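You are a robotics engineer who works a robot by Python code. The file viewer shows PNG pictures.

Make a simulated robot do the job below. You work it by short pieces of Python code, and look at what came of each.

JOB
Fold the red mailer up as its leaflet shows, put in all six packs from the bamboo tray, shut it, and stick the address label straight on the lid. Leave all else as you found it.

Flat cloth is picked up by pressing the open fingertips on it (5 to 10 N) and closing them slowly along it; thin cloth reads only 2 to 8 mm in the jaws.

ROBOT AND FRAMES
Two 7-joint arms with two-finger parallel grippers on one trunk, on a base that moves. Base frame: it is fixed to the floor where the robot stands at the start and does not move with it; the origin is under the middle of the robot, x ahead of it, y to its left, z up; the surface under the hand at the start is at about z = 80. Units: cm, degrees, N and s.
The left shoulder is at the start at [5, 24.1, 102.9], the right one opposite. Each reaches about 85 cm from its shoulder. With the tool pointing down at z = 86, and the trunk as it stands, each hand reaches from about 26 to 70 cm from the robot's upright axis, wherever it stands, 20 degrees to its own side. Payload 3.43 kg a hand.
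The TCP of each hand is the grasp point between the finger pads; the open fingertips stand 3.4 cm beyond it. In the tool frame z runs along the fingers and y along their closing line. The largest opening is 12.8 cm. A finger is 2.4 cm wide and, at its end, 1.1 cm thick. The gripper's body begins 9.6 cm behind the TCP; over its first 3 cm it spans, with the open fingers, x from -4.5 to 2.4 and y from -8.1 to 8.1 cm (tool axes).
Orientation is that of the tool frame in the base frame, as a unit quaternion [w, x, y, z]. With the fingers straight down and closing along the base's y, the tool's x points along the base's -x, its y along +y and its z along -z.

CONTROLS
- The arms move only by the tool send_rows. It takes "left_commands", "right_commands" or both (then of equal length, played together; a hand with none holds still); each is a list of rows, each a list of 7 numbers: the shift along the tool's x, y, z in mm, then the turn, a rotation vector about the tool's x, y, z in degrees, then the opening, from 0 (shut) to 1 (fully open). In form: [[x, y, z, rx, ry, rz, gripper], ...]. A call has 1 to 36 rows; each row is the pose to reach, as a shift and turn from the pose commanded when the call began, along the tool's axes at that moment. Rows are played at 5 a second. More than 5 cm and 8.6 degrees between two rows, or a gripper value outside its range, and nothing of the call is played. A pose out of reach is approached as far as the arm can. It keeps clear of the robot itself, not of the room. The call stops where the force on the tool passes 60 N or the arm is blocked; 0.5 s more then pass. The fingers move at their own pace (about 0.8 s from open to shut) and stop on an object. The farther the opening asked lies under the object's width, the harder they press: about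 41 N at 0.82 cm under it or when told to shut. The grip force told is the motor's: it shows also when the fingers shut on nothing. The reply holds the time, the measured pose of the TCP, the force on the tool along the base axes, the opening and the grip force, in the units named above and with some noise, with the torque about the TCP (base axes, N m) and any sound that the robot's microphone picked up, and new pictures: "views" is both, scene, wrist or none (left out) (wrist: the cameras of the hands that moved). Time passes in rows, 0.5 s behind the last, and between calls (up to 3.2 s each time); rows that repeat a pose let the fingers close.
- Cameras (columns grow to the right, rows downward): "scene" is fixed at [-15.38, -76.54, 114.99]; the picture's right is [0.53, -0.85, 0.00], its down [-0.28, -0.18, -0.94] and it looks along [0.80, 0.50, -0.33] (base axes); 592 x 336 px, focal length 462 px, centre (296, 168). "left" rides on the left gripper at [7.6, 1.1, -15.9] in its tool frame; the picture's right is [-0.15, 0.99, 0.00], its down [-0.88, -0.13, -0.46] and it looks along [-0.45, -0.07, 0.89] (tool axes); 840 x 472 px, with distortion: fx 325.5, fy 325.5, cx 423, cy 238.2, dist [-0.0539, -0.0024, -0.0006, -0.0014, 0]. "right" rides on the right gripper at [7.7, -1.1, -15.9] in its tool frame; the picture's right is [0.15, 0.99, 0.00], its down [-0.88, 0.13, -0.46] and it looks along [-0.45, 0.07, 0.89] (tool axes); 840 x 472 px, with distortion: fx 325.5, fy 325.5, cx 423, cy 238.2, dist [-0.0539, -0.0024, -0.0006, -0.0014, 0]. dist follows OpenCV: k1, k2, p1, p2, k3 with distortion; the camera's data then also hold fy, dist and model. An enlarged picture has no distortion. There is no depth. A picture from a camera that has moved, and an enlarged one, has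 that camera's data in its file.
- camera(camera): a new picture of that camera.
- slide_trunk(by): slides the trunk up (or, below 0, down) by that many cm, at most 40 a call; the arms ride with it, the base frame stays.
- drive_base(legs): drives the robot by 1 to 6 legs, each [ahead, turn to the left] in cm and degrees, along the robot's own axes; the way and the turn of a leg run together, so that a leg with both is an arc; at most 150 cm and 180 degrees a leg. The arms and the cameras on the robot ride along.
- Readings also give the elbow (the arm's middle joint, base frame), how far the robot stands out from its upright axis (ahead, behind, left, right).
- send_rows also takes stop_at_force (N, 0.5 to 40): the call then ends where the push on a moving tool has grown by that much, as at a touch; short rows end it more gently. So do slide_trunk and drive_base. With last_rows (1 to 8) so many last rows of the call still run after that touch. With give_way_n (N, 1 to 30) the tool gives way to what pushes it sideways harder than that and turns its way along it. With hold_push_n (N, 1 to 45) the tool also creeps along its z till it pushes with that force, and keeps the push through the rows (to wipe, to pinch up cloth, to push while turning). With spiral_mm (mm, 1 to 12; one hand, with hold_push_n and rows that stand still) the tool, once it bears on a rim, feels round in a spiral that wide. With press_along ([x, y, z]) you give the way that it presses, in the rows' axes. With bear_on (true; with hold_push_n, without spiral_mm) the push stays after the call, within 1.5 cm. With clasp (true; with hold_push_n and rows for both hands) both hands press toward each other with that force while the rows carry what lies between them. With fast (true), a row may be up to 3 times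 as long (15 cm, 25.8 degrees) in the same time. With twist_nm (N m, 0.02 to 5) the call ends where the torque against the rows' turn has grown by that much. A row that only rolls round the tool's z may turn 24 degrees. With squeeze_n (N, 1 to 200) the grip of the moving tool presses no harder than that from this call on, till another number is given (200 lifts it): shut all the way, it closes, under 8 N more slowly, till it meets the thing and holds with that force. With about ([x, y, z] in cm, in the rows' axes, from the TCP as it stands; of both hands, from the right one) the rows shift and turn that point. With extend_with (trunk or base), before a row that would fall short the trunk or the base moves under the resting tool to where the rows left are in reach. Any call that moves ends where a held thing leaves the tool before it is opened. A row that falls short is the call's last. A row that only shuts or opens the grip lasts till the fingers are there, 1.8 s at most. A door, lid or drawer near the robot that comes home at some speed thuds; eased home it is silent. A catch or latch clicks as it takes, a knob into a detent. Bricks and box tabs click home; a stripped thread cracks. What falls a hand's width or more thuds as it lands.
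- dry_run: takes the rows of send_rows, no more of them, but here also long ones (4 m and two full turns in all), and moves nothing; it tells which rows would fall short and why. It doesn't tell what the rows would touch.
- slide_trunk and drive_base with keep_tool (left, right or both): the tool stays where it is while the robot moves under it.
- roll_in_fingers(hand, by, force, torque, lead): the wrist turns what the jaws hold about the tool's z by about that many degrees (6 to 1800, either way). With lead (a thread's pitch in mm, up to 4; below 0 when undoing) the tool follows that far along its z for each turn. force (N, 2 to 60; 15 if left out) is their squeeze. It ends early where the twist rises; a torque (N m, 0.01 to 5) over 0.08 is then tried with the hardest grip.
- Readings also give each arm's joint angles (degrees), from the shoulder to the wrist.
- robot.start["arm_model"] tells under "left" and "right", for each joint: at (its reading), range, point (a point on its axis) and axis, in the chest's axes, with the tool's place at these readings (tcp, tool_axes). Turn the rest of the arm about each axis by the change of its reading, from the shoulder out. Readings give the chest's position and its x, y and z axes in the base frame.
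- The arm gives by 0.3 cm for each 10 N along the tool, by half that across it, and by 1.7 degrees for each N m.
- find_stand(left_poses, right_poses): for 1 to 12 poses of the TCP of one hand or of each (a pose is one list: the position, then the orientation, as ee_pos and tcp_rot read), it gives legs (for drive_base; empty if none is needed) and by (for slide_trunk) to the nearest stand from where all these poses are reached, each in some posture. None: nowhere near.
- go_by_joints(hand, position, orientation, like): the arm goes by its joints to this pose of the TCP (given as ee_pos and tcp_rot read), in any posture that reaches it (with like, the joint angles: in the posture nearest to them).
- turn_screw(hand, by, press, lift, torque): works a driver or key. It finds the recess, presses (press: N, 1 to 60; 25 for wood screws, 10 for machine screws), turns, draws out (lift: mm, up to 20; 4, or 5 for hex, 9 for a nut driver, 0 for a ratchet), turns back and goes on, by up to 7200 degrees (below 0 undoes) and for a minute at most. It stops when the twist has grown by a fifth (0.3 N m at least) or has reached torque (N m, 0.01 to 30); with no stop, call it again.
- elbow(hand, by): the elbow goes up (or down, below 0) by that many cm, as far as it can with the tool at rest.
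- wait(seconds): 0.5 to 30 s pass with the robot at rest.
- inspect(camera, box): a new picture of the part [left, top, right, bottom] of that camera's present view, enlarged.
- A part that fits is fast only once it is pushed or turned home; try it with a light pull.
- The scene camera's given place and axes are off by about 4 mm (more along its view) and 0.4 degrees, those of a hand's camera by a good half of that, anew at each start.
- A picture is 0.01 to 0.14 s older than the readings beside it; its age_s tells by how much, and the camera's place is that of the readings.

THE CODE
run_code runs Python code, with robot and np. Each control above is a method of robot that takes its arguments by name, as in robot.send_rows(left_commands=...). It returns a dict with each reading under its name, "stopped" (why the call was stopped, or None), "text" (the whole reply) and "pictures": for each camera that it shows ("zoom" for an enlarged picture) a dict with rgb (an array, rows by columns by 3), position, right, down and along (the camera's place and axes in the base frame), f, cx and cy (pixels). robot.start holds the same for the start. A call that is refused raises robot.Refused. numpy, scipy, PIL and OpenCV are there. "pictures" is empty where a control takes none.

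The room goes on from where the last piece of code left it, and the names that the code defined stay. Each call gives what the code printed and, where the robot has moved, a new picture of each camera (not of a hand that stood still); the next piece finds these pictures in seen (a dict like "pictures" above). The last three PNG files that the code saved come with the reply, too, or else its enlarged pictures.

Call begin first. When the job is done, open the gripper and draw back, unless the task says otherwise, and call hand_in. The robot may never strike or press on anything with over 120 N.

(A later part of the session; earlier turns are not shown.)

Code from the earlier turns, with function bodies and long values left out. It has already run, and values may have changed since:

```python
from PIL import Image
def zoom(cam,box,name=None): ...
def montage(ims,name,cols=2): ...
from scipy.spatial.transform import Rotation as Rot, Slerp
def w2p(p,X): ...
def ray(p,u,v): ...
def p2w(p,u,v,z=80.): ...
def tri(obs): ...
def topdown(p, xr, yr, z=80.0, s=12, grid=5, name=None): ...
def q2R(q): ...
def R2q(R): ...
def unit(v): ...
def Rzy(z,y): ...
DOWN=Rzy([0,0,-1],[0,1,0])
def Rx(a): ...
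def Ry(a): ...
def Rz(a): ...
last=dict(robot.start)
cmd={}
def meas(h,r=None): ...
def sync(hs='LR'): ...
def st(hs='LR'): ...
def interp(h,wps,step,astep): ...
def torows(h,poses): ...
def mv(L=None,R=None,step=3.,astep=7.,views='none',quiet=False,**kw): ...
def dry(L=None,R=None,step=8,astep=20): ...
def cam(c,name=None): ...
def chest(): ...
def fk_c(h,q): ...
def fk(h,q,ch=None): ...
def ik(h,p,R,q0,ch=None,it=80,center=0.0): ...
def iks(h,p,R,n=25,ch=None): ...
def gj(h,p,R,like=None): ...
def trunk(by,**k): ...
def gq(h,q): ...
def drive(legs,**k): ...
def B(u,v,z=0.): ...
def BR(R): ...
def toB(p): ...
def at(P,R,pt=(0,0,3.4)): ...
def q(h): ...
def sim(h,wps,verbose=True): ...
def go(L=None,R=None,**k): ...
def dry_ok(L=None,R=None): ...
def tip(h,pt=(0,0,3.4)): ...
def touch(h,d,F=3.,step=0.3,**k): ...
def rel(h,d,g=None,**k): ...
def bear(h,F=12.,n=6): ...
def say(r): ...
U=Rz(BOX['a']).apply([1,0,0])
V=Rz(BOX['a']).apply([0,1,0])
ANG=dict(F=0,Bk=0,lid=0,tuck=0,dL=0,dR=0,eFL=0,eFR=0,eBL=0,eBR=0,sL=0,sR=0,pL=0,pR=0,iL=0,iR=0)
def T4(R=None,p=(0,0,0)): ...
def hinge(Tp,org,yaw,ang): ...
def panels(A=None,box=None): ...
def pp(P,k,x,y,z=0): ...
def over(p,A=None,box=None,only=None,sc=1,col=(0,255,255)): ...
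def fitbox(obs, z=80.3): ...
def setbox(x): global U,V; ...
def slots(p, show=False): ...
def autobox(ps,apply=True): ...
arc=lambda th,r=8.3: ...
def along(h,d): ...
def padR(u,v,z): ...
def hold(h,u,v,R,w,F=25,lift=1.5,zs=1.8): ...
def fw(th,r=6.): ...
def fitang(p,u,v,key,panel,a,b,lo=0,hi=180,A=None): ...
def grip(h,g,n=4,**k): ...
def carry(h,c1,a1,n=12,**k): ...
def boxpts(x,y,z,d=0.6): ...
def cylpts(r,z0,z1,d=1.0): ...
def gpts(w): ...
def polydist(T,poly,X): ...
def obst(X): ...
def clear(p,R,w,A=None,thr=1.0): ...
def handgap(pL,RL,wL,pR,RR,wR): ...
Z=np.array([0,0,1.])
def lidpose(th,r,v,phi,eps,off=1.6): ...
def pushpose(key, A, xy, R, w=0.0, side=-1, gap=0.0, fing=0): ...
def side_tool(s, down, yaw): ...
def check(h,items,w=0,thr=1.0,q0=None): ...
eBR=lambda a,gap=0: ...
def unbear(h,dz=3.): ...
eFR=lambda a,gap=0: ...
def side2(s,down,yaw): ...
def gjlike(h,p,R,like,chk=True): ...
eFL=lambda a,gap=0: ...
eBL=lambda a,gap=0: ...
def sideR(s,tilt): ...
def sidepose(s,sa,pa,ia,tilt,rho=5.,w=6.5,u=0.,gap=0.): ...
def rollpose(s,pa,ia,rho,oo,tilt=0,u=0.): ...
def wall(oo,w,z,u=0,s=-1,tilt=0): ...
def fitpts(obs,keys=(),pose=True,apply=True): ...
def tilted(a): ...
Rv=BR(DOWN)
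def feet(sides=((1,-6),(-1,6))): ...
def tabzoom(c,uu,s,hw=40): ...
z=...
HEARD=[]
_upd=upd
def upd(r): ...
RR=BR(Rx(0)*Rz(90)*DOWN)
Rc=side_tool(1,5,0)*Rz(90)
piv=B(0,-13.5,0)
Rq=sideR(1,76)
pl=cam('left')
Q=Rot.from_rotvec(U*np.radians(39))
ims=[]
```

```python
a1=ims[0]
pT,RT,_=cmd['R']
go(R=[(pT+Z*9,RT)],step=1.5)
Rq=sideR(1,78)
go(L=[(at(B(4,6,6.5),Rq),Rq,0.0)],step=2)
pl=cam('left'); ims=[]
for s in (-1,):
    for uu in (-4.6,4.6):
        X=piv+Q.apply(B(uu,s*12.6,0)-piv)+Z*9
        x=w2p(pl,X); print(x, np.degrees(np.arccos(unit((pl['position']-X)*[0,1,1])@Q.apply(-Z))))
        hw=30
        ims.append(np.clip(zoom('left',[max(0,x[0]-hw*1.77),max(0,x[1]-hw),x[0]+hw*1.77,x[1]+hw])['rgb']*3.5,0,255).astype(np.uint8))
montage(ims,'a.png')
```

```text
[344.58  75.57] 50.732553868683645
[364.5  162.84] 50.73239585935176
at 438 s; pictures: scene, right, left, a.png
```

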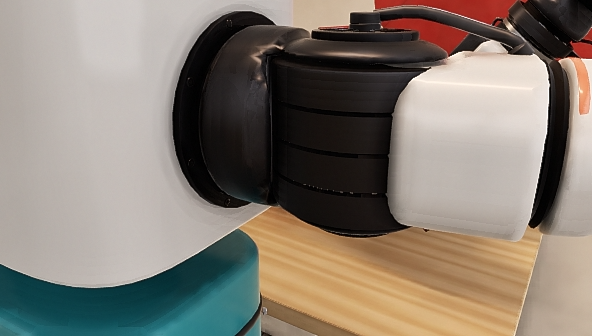

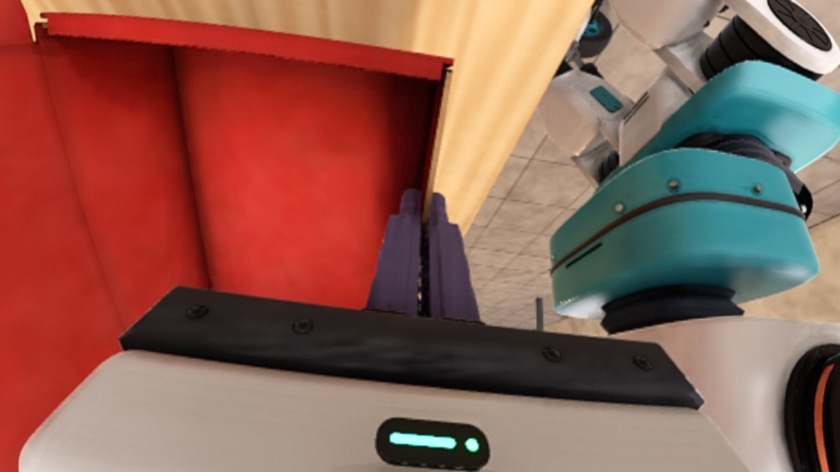

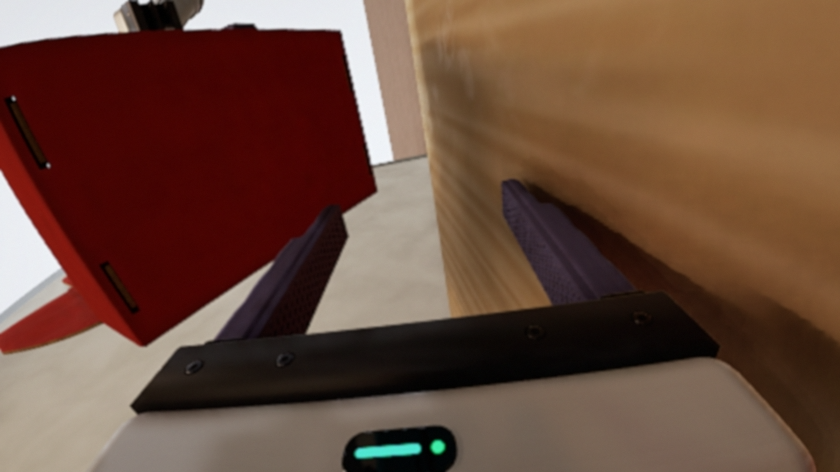

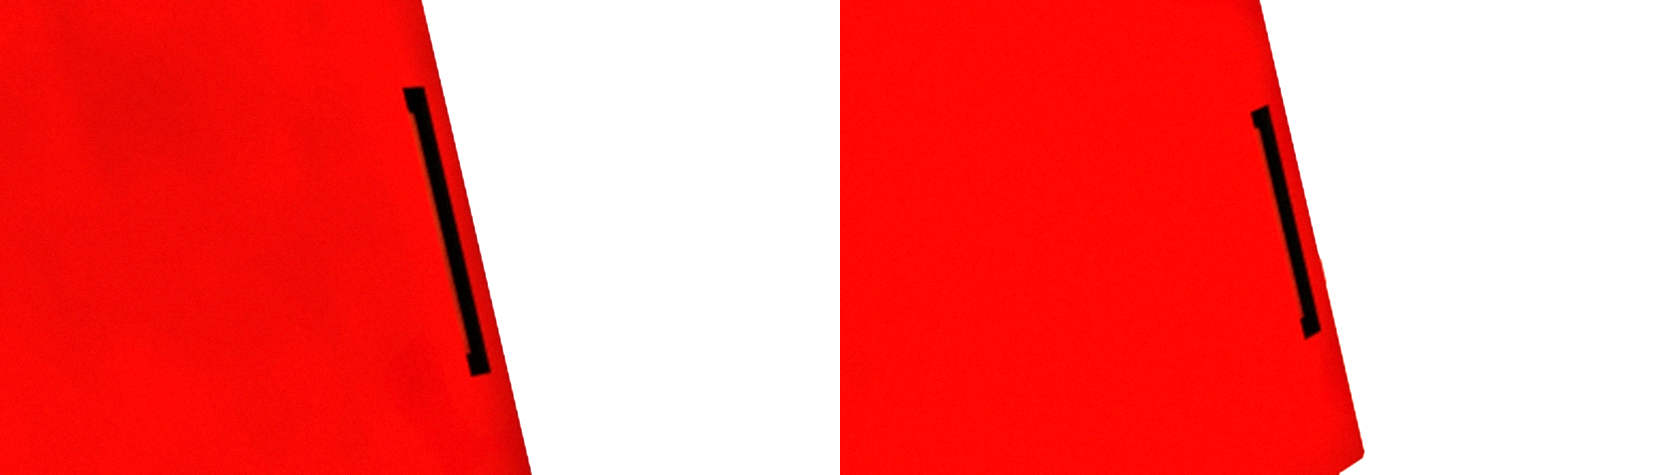

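```python
ims=[]
for uu in (-4.6,4.6):
    X=piv+Q.apply(B(uu,12.6,0)-piv)+Z*9
    x=w2p(pl,X); print(x, np.degrees(np.arccos(unit((pl['position']-X)*[0,1,1])@Q.apply(-Z))))
    ims.append(np.clip(zoom('left',[max(0,x[0]-70),max(0,x[1]-42),max(0,x[0]-70)+148,x[1]+42])['rgb']*2.5,0,255).astype(np.uint8))
montage(ims,'a.png')
```

```text
[ 18.08 134.77] 9.594485903706325
[113.1  292.06] 9.559624095787985
at 440 s; pictures: a.png
```

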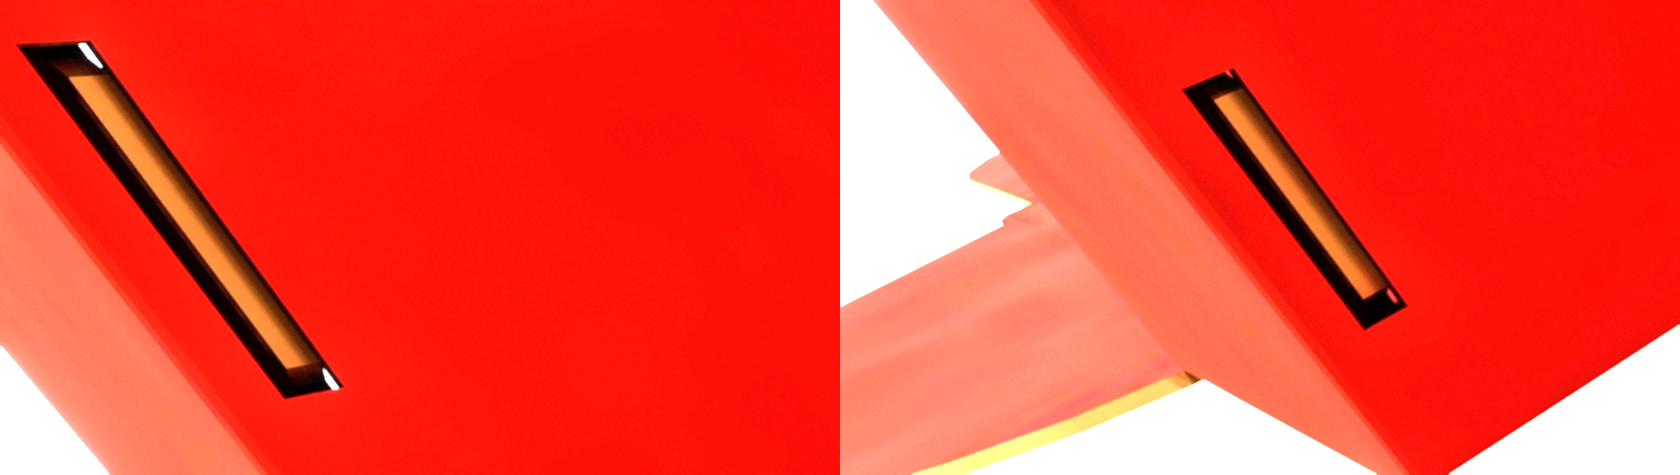

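```python
go(L=[(at(B(2,24,9),sideR(1,70)),sideR(1,70),0.0),(at(B(0,26,16),sideR(1,30)),sideR(1,30),0)],step=3)
go(R=[(pT+Z*0.2,RT)],step=1.5)
go(R=[tilted(a) for a in range(36,-1,-3)]); st('R')
grip('R',0.35); sync('R')
go(R=[(cmd['R'][0]+Z*10,None)])
Rc=side2(-1,62,0)
go(R=[(at(B(0,-17,13),Rc),Rc,0.9)])
go(L=[(at(B(0,12.5,12),Rv),Rv,0.5)])
pl,pr=cam('left'),cam('right'); montage([over(pl),over(pr)],'a.png')
```

```text
R p [ 35.37 -54.77  86.96] z [ 0. -0. -1.] y [-1.  0. -0.] F [0.6, 1.0, 0.6] T [-0.21, -0.12, 0.06] w 0.23 g 41.6 J [93.0, 38.9, -89.2, 124.6, 93.2, -90.9, -3.2] el [31.33, -84.78, 109.99]
at 456 s; pictures: scene, right, left, a.png
```

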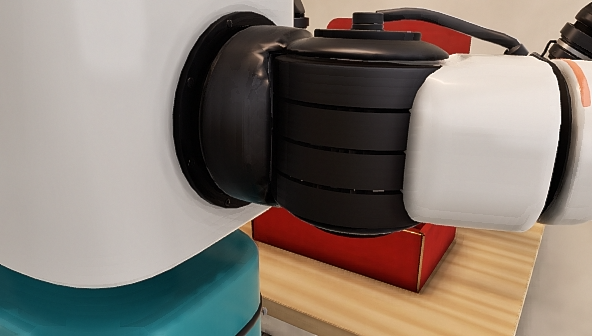

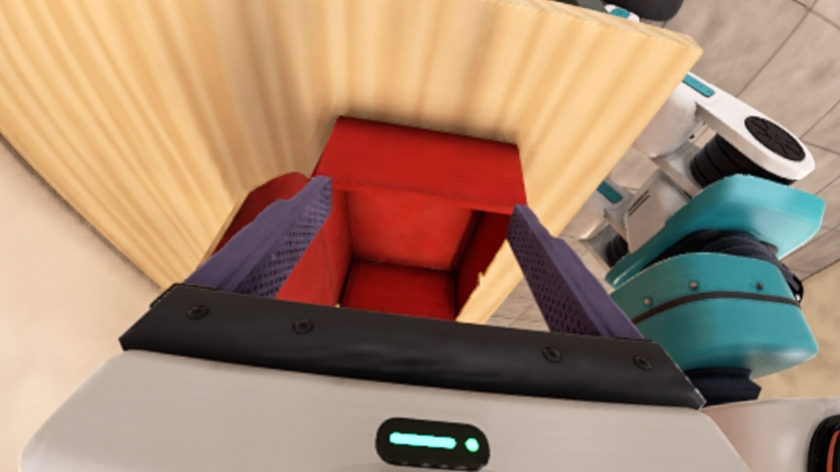

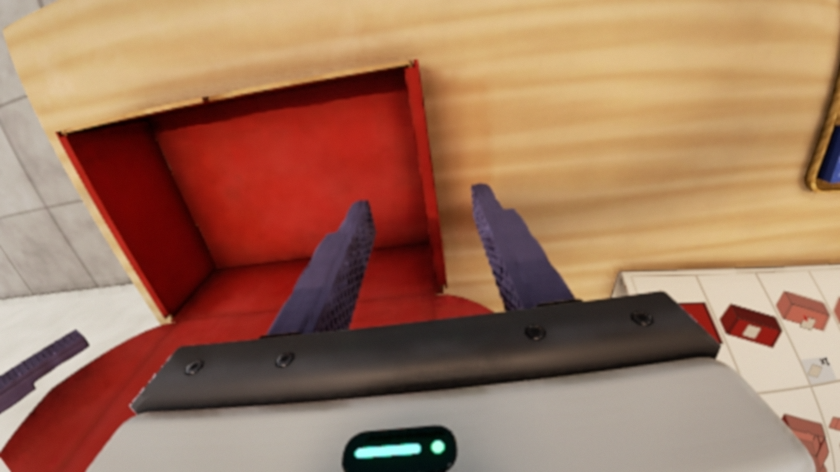

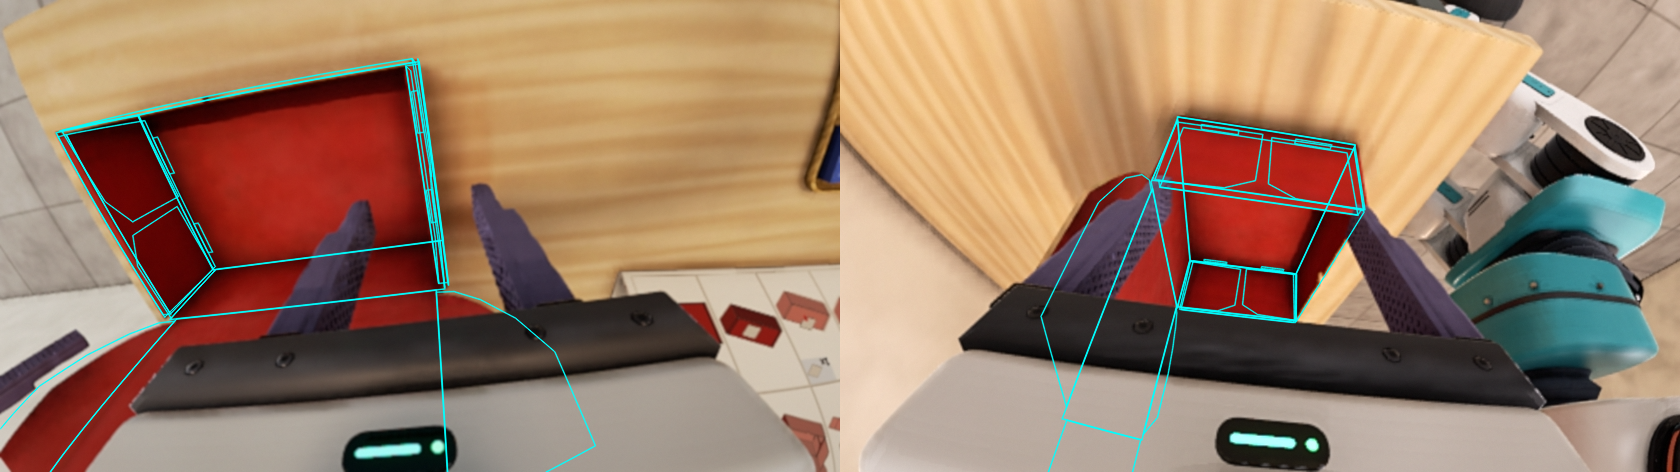

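```python
def tabz(): return np.clip(zoom('right',[360,252,450,280])['rgb'][130:350]*2.5,0,255).astype(np.uint8)
Rt=sideR(1,-22)
go(L=[(at(B(0,12.3,11),Rt),Rt,0),(None,),(None,),(None,),(None,),(at(B(0,12.3,9.6),Rt),Rt,0)],squeeze_n=45)
ims=[tabz()]
r=touch('L',[0,0,-1.4],F=3,step=0.12); print(toB(tip('L')),last['left_force'])
if r['stopped']:
    for F in (10,20,30):
        r=mv(L=[(cmd['L'][0],)]*8,hold_push_n=F,press_along=along('L',-Z)); print(toB(tip('L')),last['left_force']); ims.append(tabz())
sync('L'); r=mv(L=[(cmd['L'][0]+Z*2.5,None)],step=0.3); sync('L'); ims.append(tabz())
montage(ims,'a.png')
```

```text
STOPPED stopped in row 12 (left hand): the force on the tool changed by as much as was asked; the commanded pose now lies on the row's line, as far along as the tool got
[-0.18 12.21  8.55] [-0.9, 0.2, 0.9]
!! ['heard: click, click']
>> heard: click, click
[-0.12 12.22  8.52] [0.4, 0.8, 10.9]
[-0.15 12.22  8.31] [0.2, 1.8, 21.6]
[-0.14 12.24  8.25] [0.6, 1.2, 28.7]
WARN off L 1.35 1.1
at 469 s; pictures: scene, left, a.png
```

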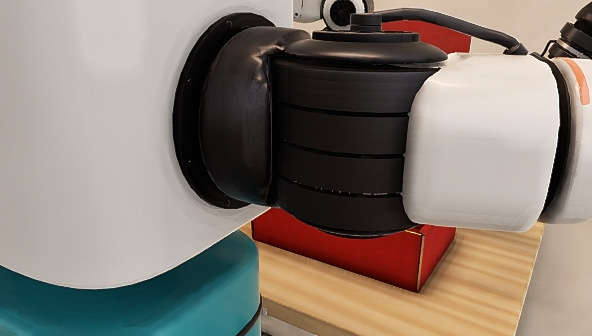

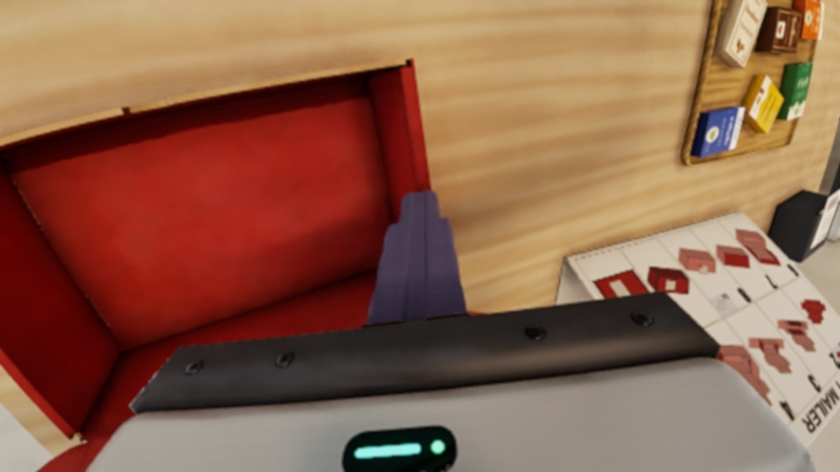

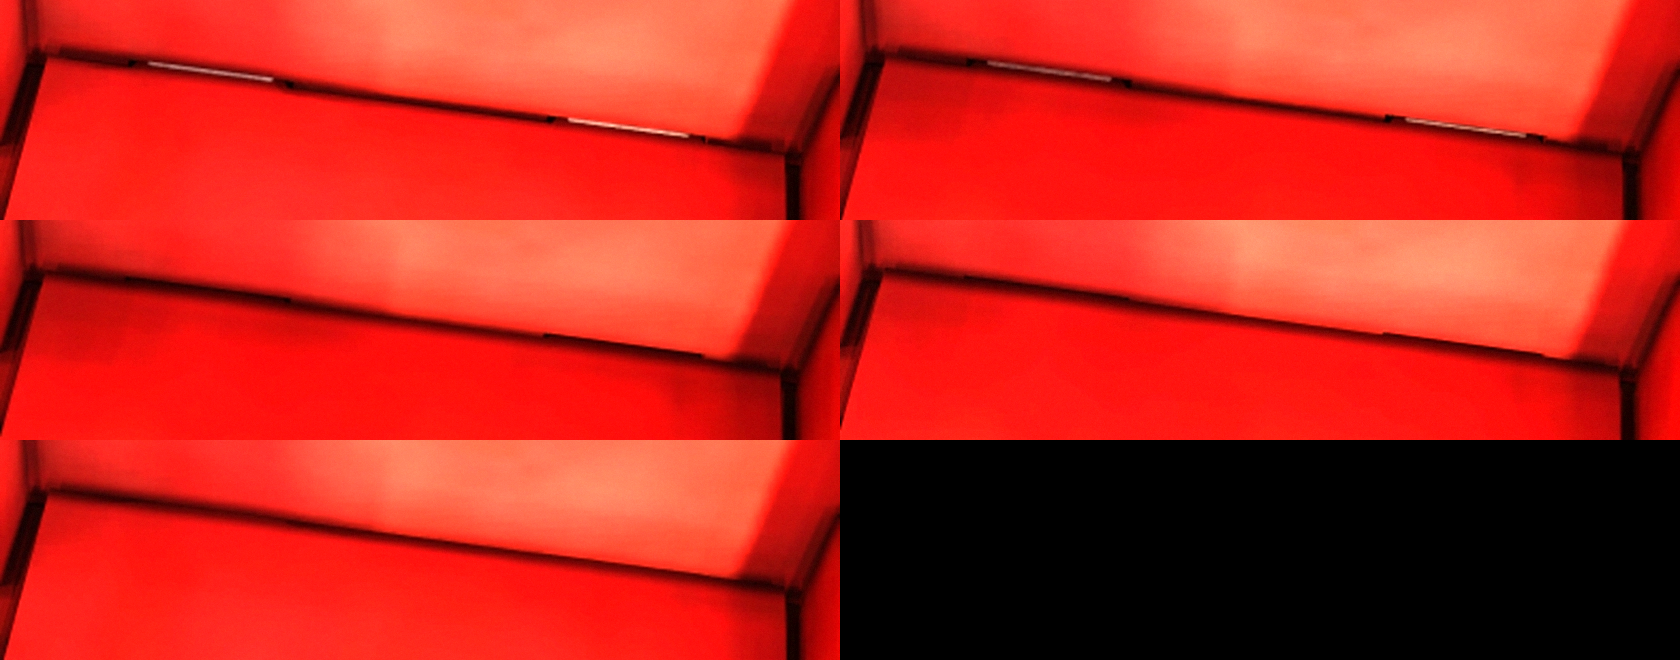

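```python
Rc=side2(1,62,0)
go(L=[(cmd['L'][0]+Z*4+V*6,Rv),(at(B(0,17,13),Rc),Rc,0.9)])
Rv=BR(DOWN)
go(R=[(cmd['R'][0]+Z*2-U*3,Rx(15)*Rz(45)*DOWN,0.5),(at(B(0,-12.5,12),Rv),Rv,0.5)])
pl,pr=cam('left'),cam('right'); z=zoom('right',[290,20,550,330]); montage([over(pl),over(pr),z['rgb'],over(z,only=['sR','pR','iR'])],'a.png')
```

```text
at 476 s; pictures: scene, right, left, a.png
```

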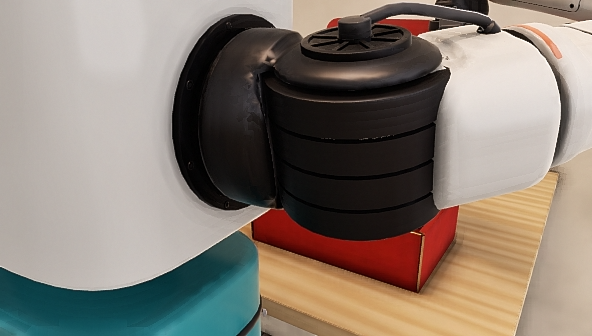

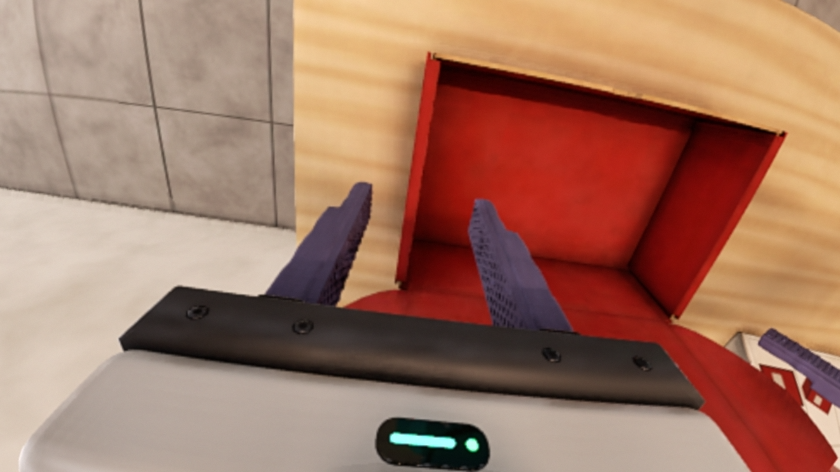

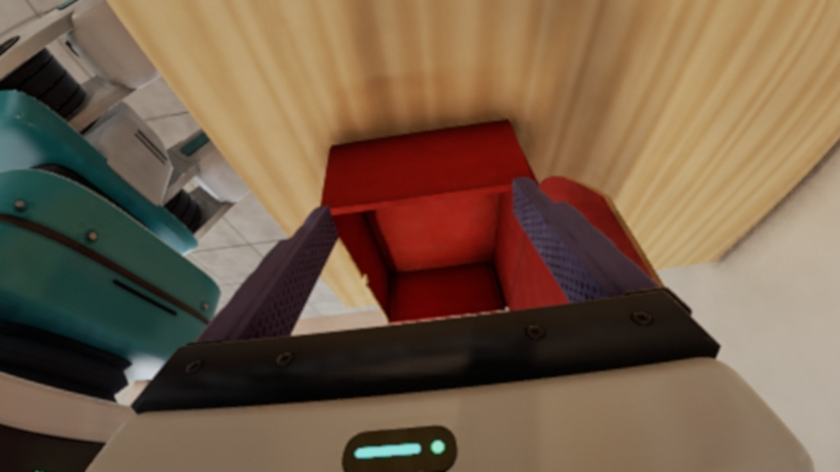

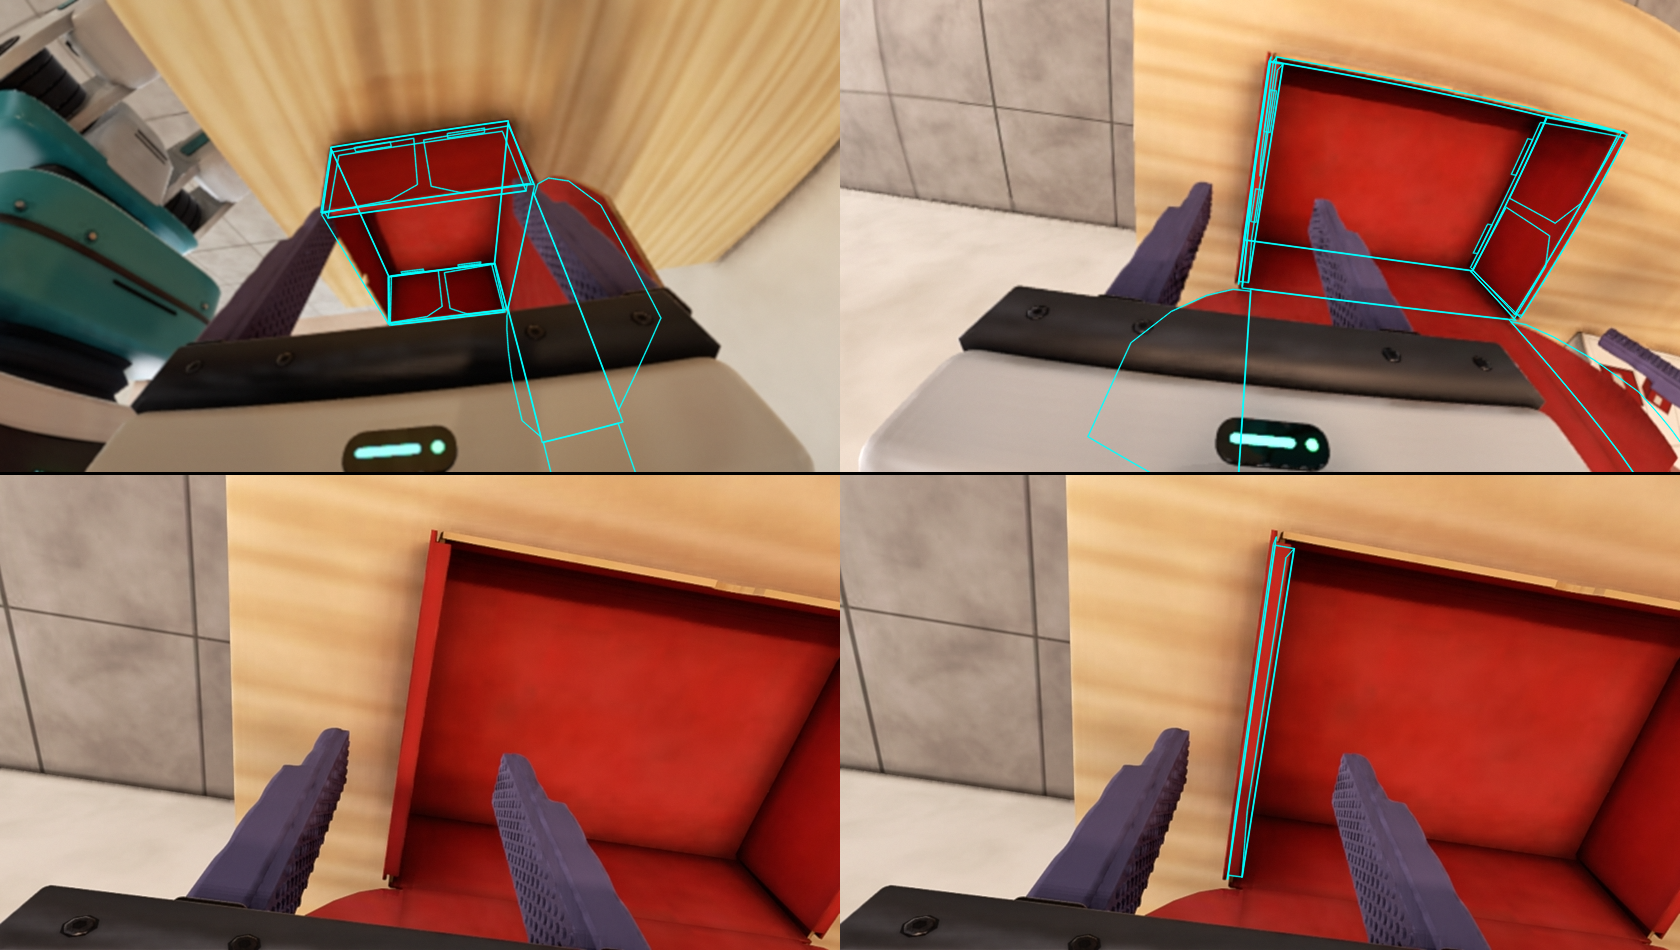

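```python
def tabz(): return np.clip(zoom('left',[400,254,490,282])['rgb'][130:350]*2.5,0,255).astype(np.uint8)
Rt=sideR(-1,-22)
go(R=[(at(B(0,-12.4,11.5),Rt),Rt,0),(None,),(None,),(None,),(None,),(at(B(0,-12.4,9.6),Rt),Rt,0)],squeeze_n=45)
ims=[tabz()]
r=touch('R',[0,0,-1.4],F=3,step=0.12); print(toB(tip('R')),last['right_force'])
if r['stopped']:
    for F in (10,22):
        r=mv(R=[(cmd['R'][0],)]*8,hold_push_n=F,press_along=along('R',-Z)); print(toB(tip('R')),last['right_force']); ims.append(tabz())
sync('R'); r=mv(R=[(cmd['R'][0]+Z*3,None)],step=0.4); sync('R'); ims.append(tabz())
montage(ims,'a.png')
```

```text
STOPPED stopped in row 12 (right hand): the force on the tool changed by as much as was asked; the commanded pose now lies on the row's line, as far along as the tool got
[  0.12 -12.51   8.48] [0.4, 1.0, 2.7]
[  0.08 -12.38   8.37] [1.0, 0.0, 11.2]
[  0.19 -12.35   8.19] [-0.1, -1.7, 21.3]
at 486 s; pictures: scene, right, a.png
```

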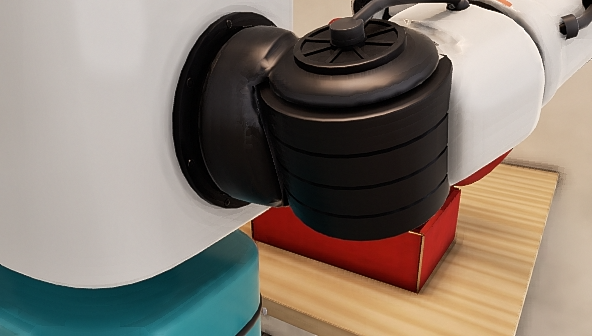

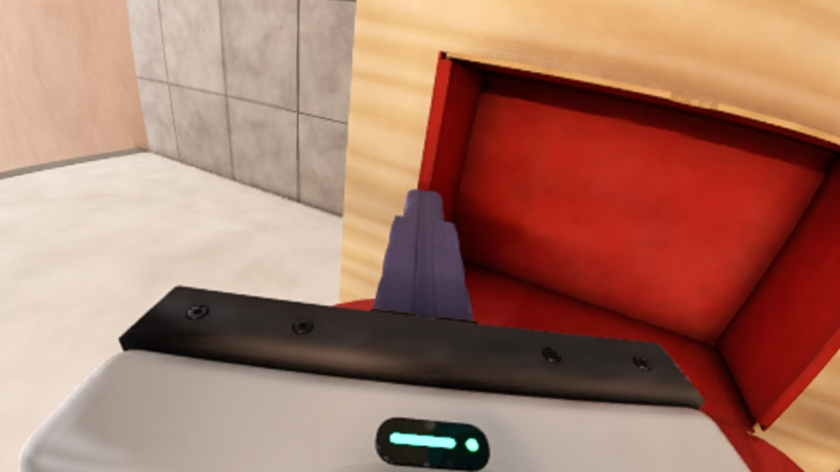

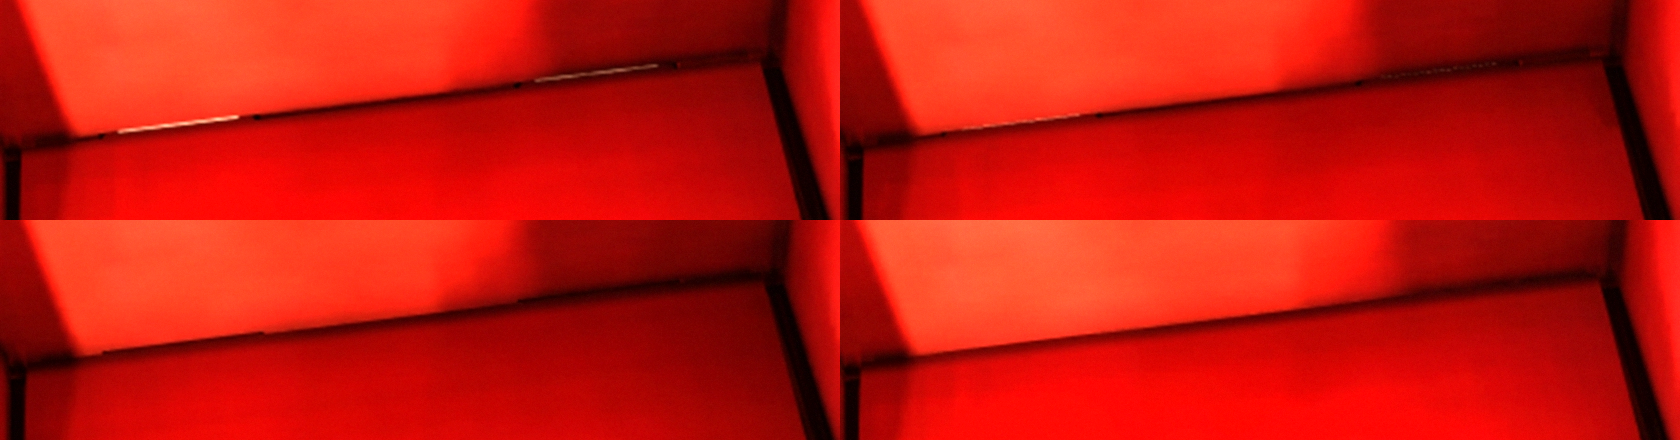

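```python
ANG.update(Bk=89,lid=0,dR=5,dL=0)
go(R=[(cmd['R'][0]+Z*5,None),([38,-70,103],DOWN,0.5)])
RL=BR(Rz(-90)*DOWN)
go(L=[(at(B(-8.8,12,15),RL),RL,0.35),(at(B(-8.8,-3,12),RL),RL,0.35)])
pl=cam('left'); Image.fromarray(over(pl)).save('a.png')
go(L=[(at(B(-8.8,-3,3.5),RL),RL,0.35)],step=2)
grip('L',0,n=6,squeeze_n=35); st('L')
carry('L',(43,-24),0,n=20); st('L')
grip('L',0.35); sync('L'); go(L=[(cmd['L'][0]+Z*10,None)])
```

```text
L p [ 35.28 -52.69  86.89] z [ 0.    0.01 -1.  ] y [ 1. -0.  0.] F [0.4, -0.5, -1.0] T [-0.04, -0.07, -0.03] w 0.22 g 41.5 J [100.4, -4.8, -96.8, 91.6, 100.1, -82.5, 4.1] el [35.32, -22.81, 114.18]
L p [ 34.03 -27.08  86.97] z [ 0.    0.01 -1.  ] y [ 1. -0.  0.] F [0.1, 1.0, 0.1] T [-0.05, -0.07, -0.01] w 0.22 g 40.7 J [103.3, 44.8, -101.3, 128.4, 96.1, -83.0, -8.7] el [27.6, 2.09, 114.05]
at 502 s; pictures: scene, right, left, a.png
```

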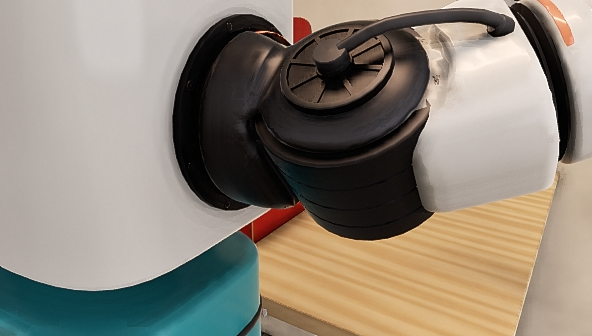

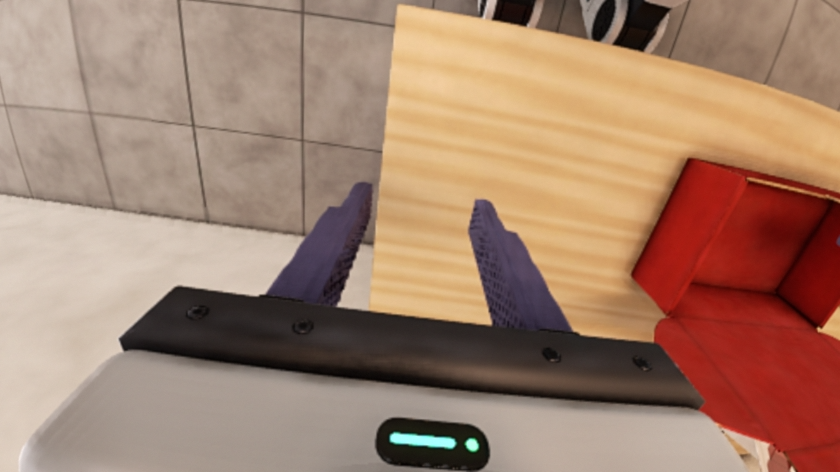

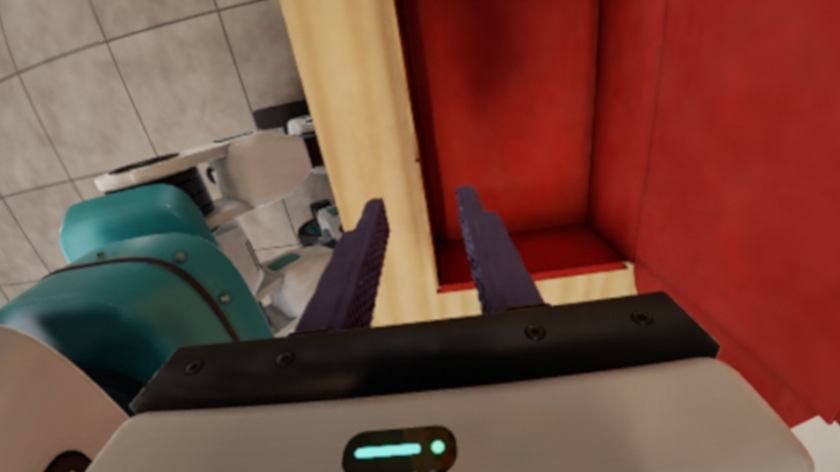

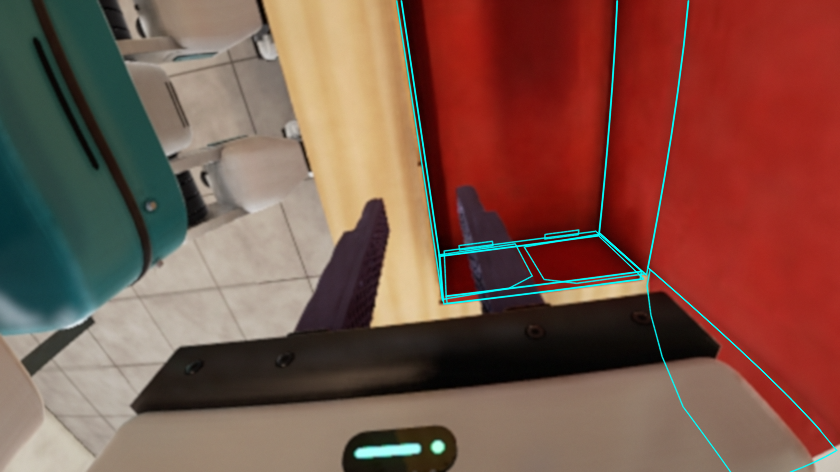

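```python
go(L=[([37,-25,104],DOWN,1.0)],R=[([37,-61,104],DOWN,1.0)])
trunk(4); st(); print(last['chest position'],last['robot x, y, heading'])
drive([[-14,0],[0,89],[35,0],[0,-90],[13.5,0]]); st()
```

```text
L p [ 37.14 -24.86 107.88] z [-0.01  0.   -1.  ] y [-0.  1.  0.] F [-0.1, 1.0, 0.3] T [-0.01, -0.01, 0.0] w 12.79 g 0.1 J [129.8, 43.6, -101.5, 111.0, 122.7, -95.6, 65.5] el [23.25, 1.5, 127.54]
R p [ 37.02 -61.1  107.88] z [-0. -0. -1.] y [-0.  1. -0.] F [0.2, 0.7, 0.0] T [0.0, -0.01, 0.02] w 12.78 g 0.1 J [129.9, 46.2, -100.8, 113.2, 122.4, -96.4, 67.2] el [24.21, -87.68, 127.27]
[0.49, -43.0, 112.75] [0.74, -43.21, 1.1]
[-0.71, -8.71, 0.2] [41.7, 28.0, 50.5, 51.5]
L p [ 36.28   9.21 107.92] z [-0.01  0.   -1.  ] y [ 0.01  1.   -0.  ] F [1.1, -0.1, 0.9] T [-0.03, -0.01, 0.0] w 12.79 g 0.0 J [129.6, 43.7, -101.3, 111.2, 122.6, -95.7, 65.3] el [22.7, 35.61, 127.44]
R p [ 35.62 -27.16 107.89] z [-0. -0. -1.] y [ 0.01  1.   -0.  ] F [0.0, 0.4, -0.8] T [0.02, 0.01, -0.01] w 12.78 g 0.0 J [129.8, 46.3, -100.6, 113.3, 122.3, -96.5, 67.2] el [22.43, -53.63, 126.93]
at 518 s; pictures: scene, right, left
```

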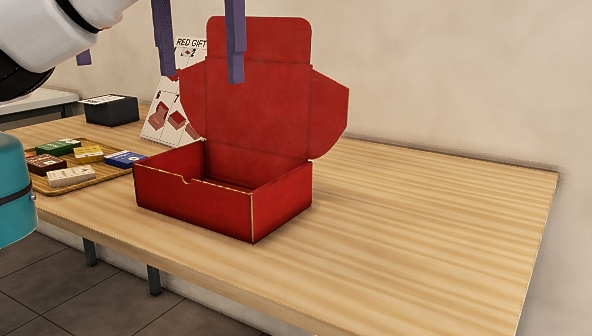

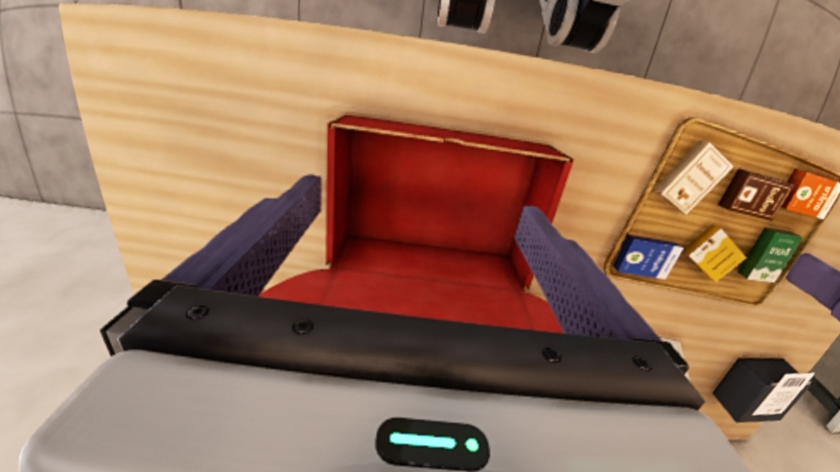

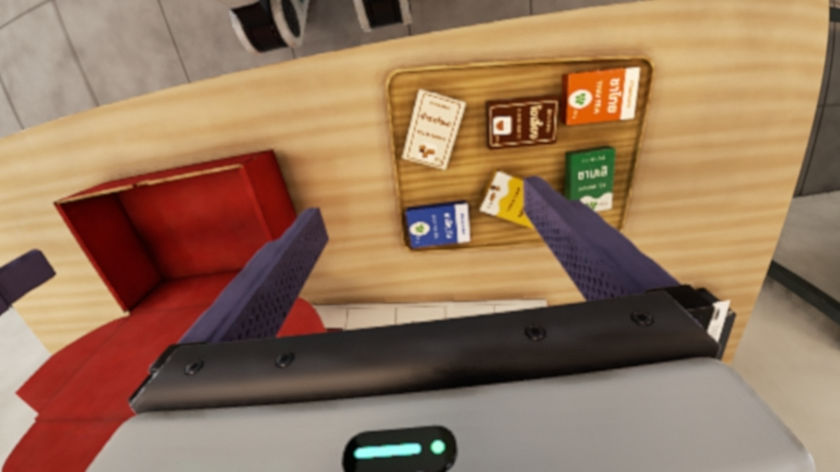

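```python
go(L=[([42,10,103],DOWN,1.0)],R=[([36,-50,106],DOWN)]); p1=cam('left')
go(L=[([42,30,103],DOWN,1.0)]); p2=cam('left')
go(L=[([44,20,103],DOWN,1.0)]); p3=cam('left')
ims=[topdown(p,(27,57),(1,41),z=83.0,s=20) for p in (p1,p2,p3)]
ims.append(zoom('scene',[0,130,160,200])['rgb'])
montage(ims,'a.png')
```

```text
at 524 s; pictures: scene, right, left, a.png
```

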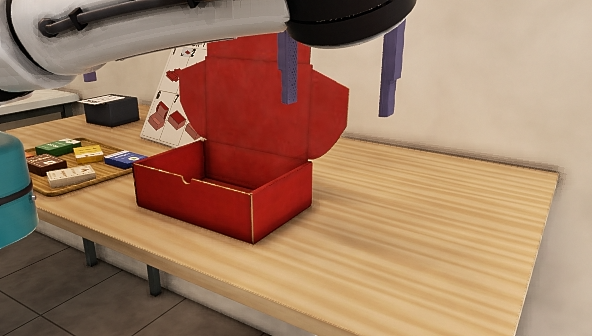

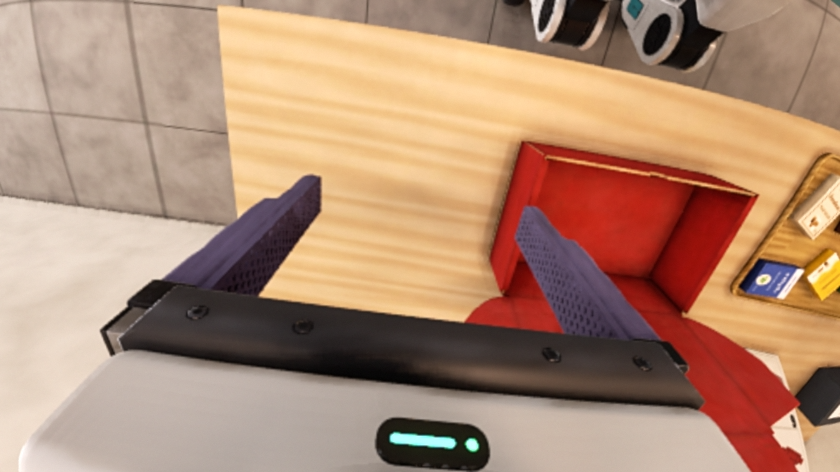

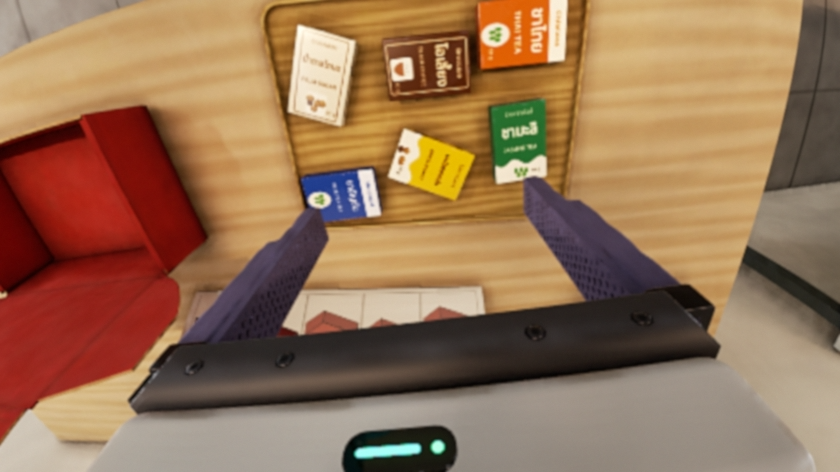

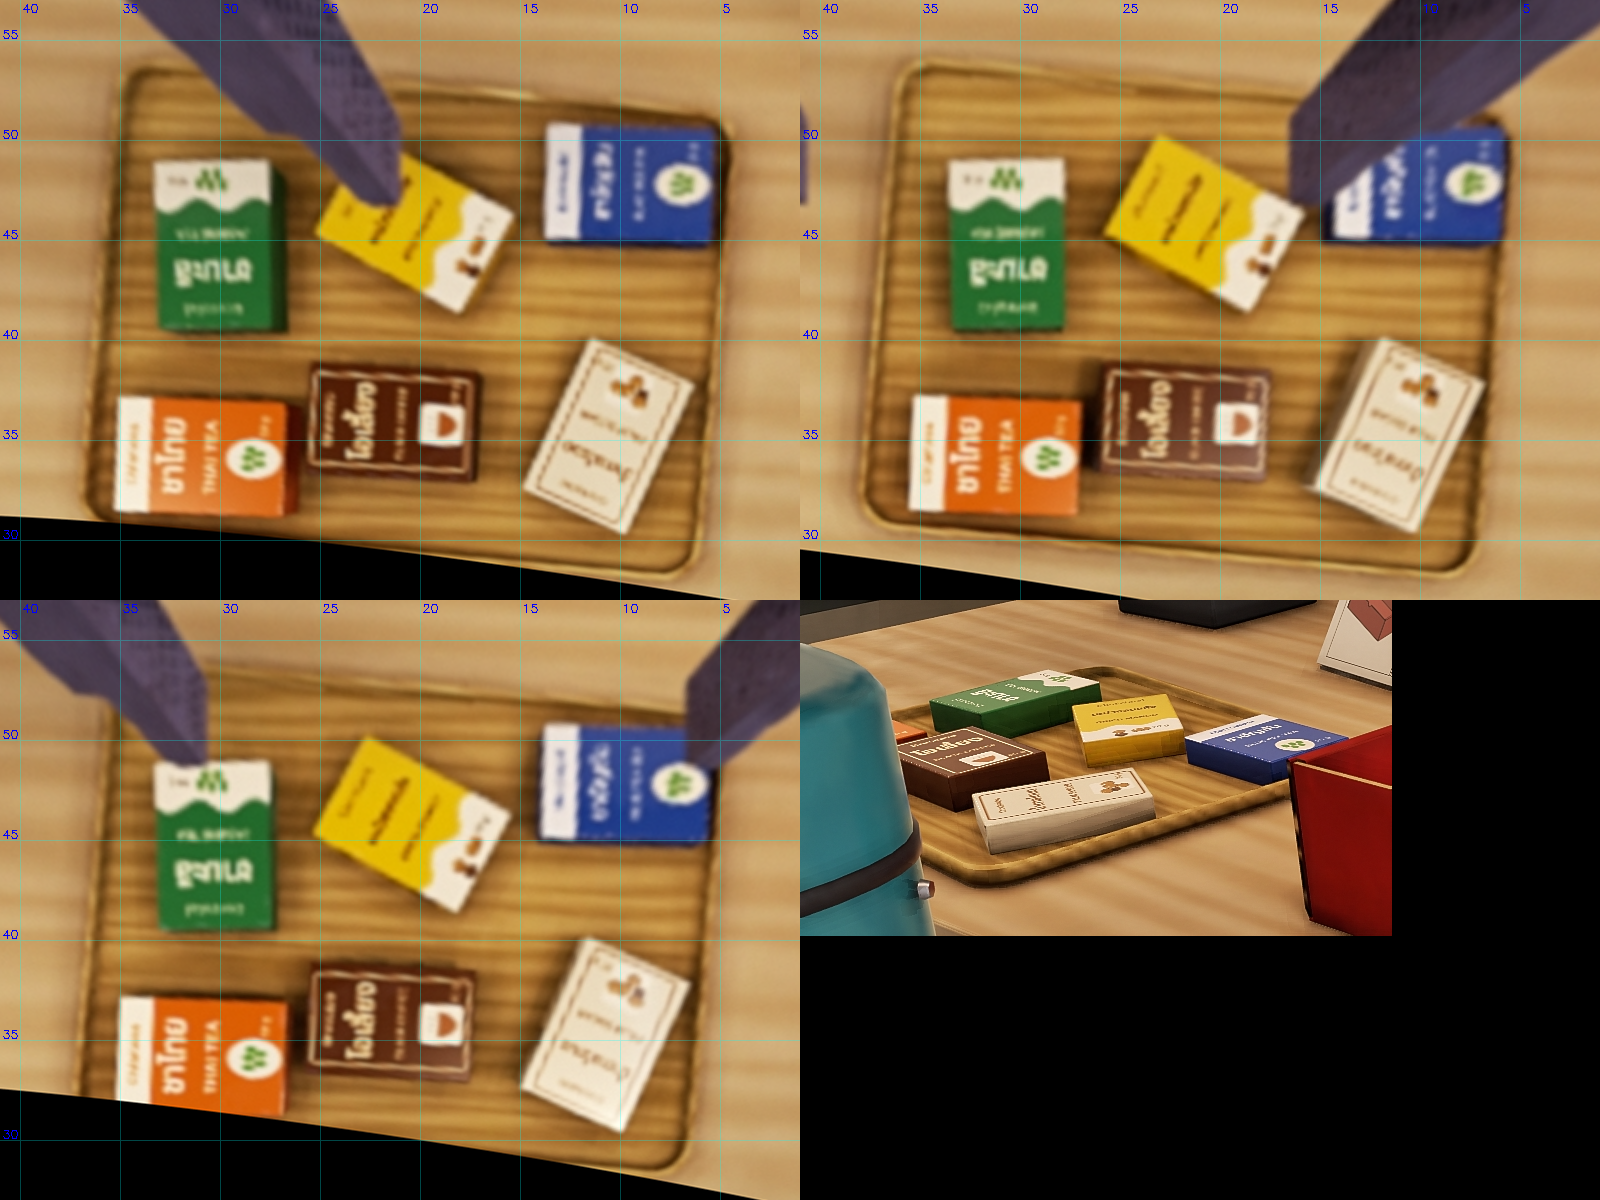

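```python
camc=np.array([36.4,21.1])
def corr(x,y,c=camc): return c+(np.array([x,y])-c)*1.017
PK={'cream':(corr(35.2,10.7),-23.8),'blue':(corr(47.8,9.7),-91),'yellow':(corr(45.8,20.4),-118.7),'brown':(corr(35.9,21.4),-92),'green':(corr(44.75,30.3),1.3),'orange':(corr(34.2,31.25,np.array([34.4,31.1])),-91.5)}
print(PK)
pr=seen['right']; ps=seen['scene']
go(L=[(at(B(0,3,16),DOWN),DOWN,1.0)]); pl=cam('left')
montage([over(pl),over(pr),over(zoom('scene',[110,0,370,250]))],'a.png'); st('L')
```

```text
{'cream': (array([35.18, 10.52]), -23.8), 'blue': (array([47.99,  9.51]), -91), 'yellow': (array([45.96, 20.39]), -118.7), 'brown': (array([35.89, 21.41]), -92), 'green': (array([44.89, 30.46]), 1.3), 'orange': (array([34.2 , 31.25]), -91.5)}
L p [ 43.15 -21.2   99.28] z [ 0.  0. -1.] y [0. 1. 0.] F [-0.3, 0.6, -0.2] T [0.01, -0.01, 0.01] w 12.79 g 0.1 J [112.8, -13.3, -101.6, 61.6, 117.4, -86.7, 71.5] el [31.73, 6.43, 123.88]
at 527 s; pictures: scene, left, a.png
```

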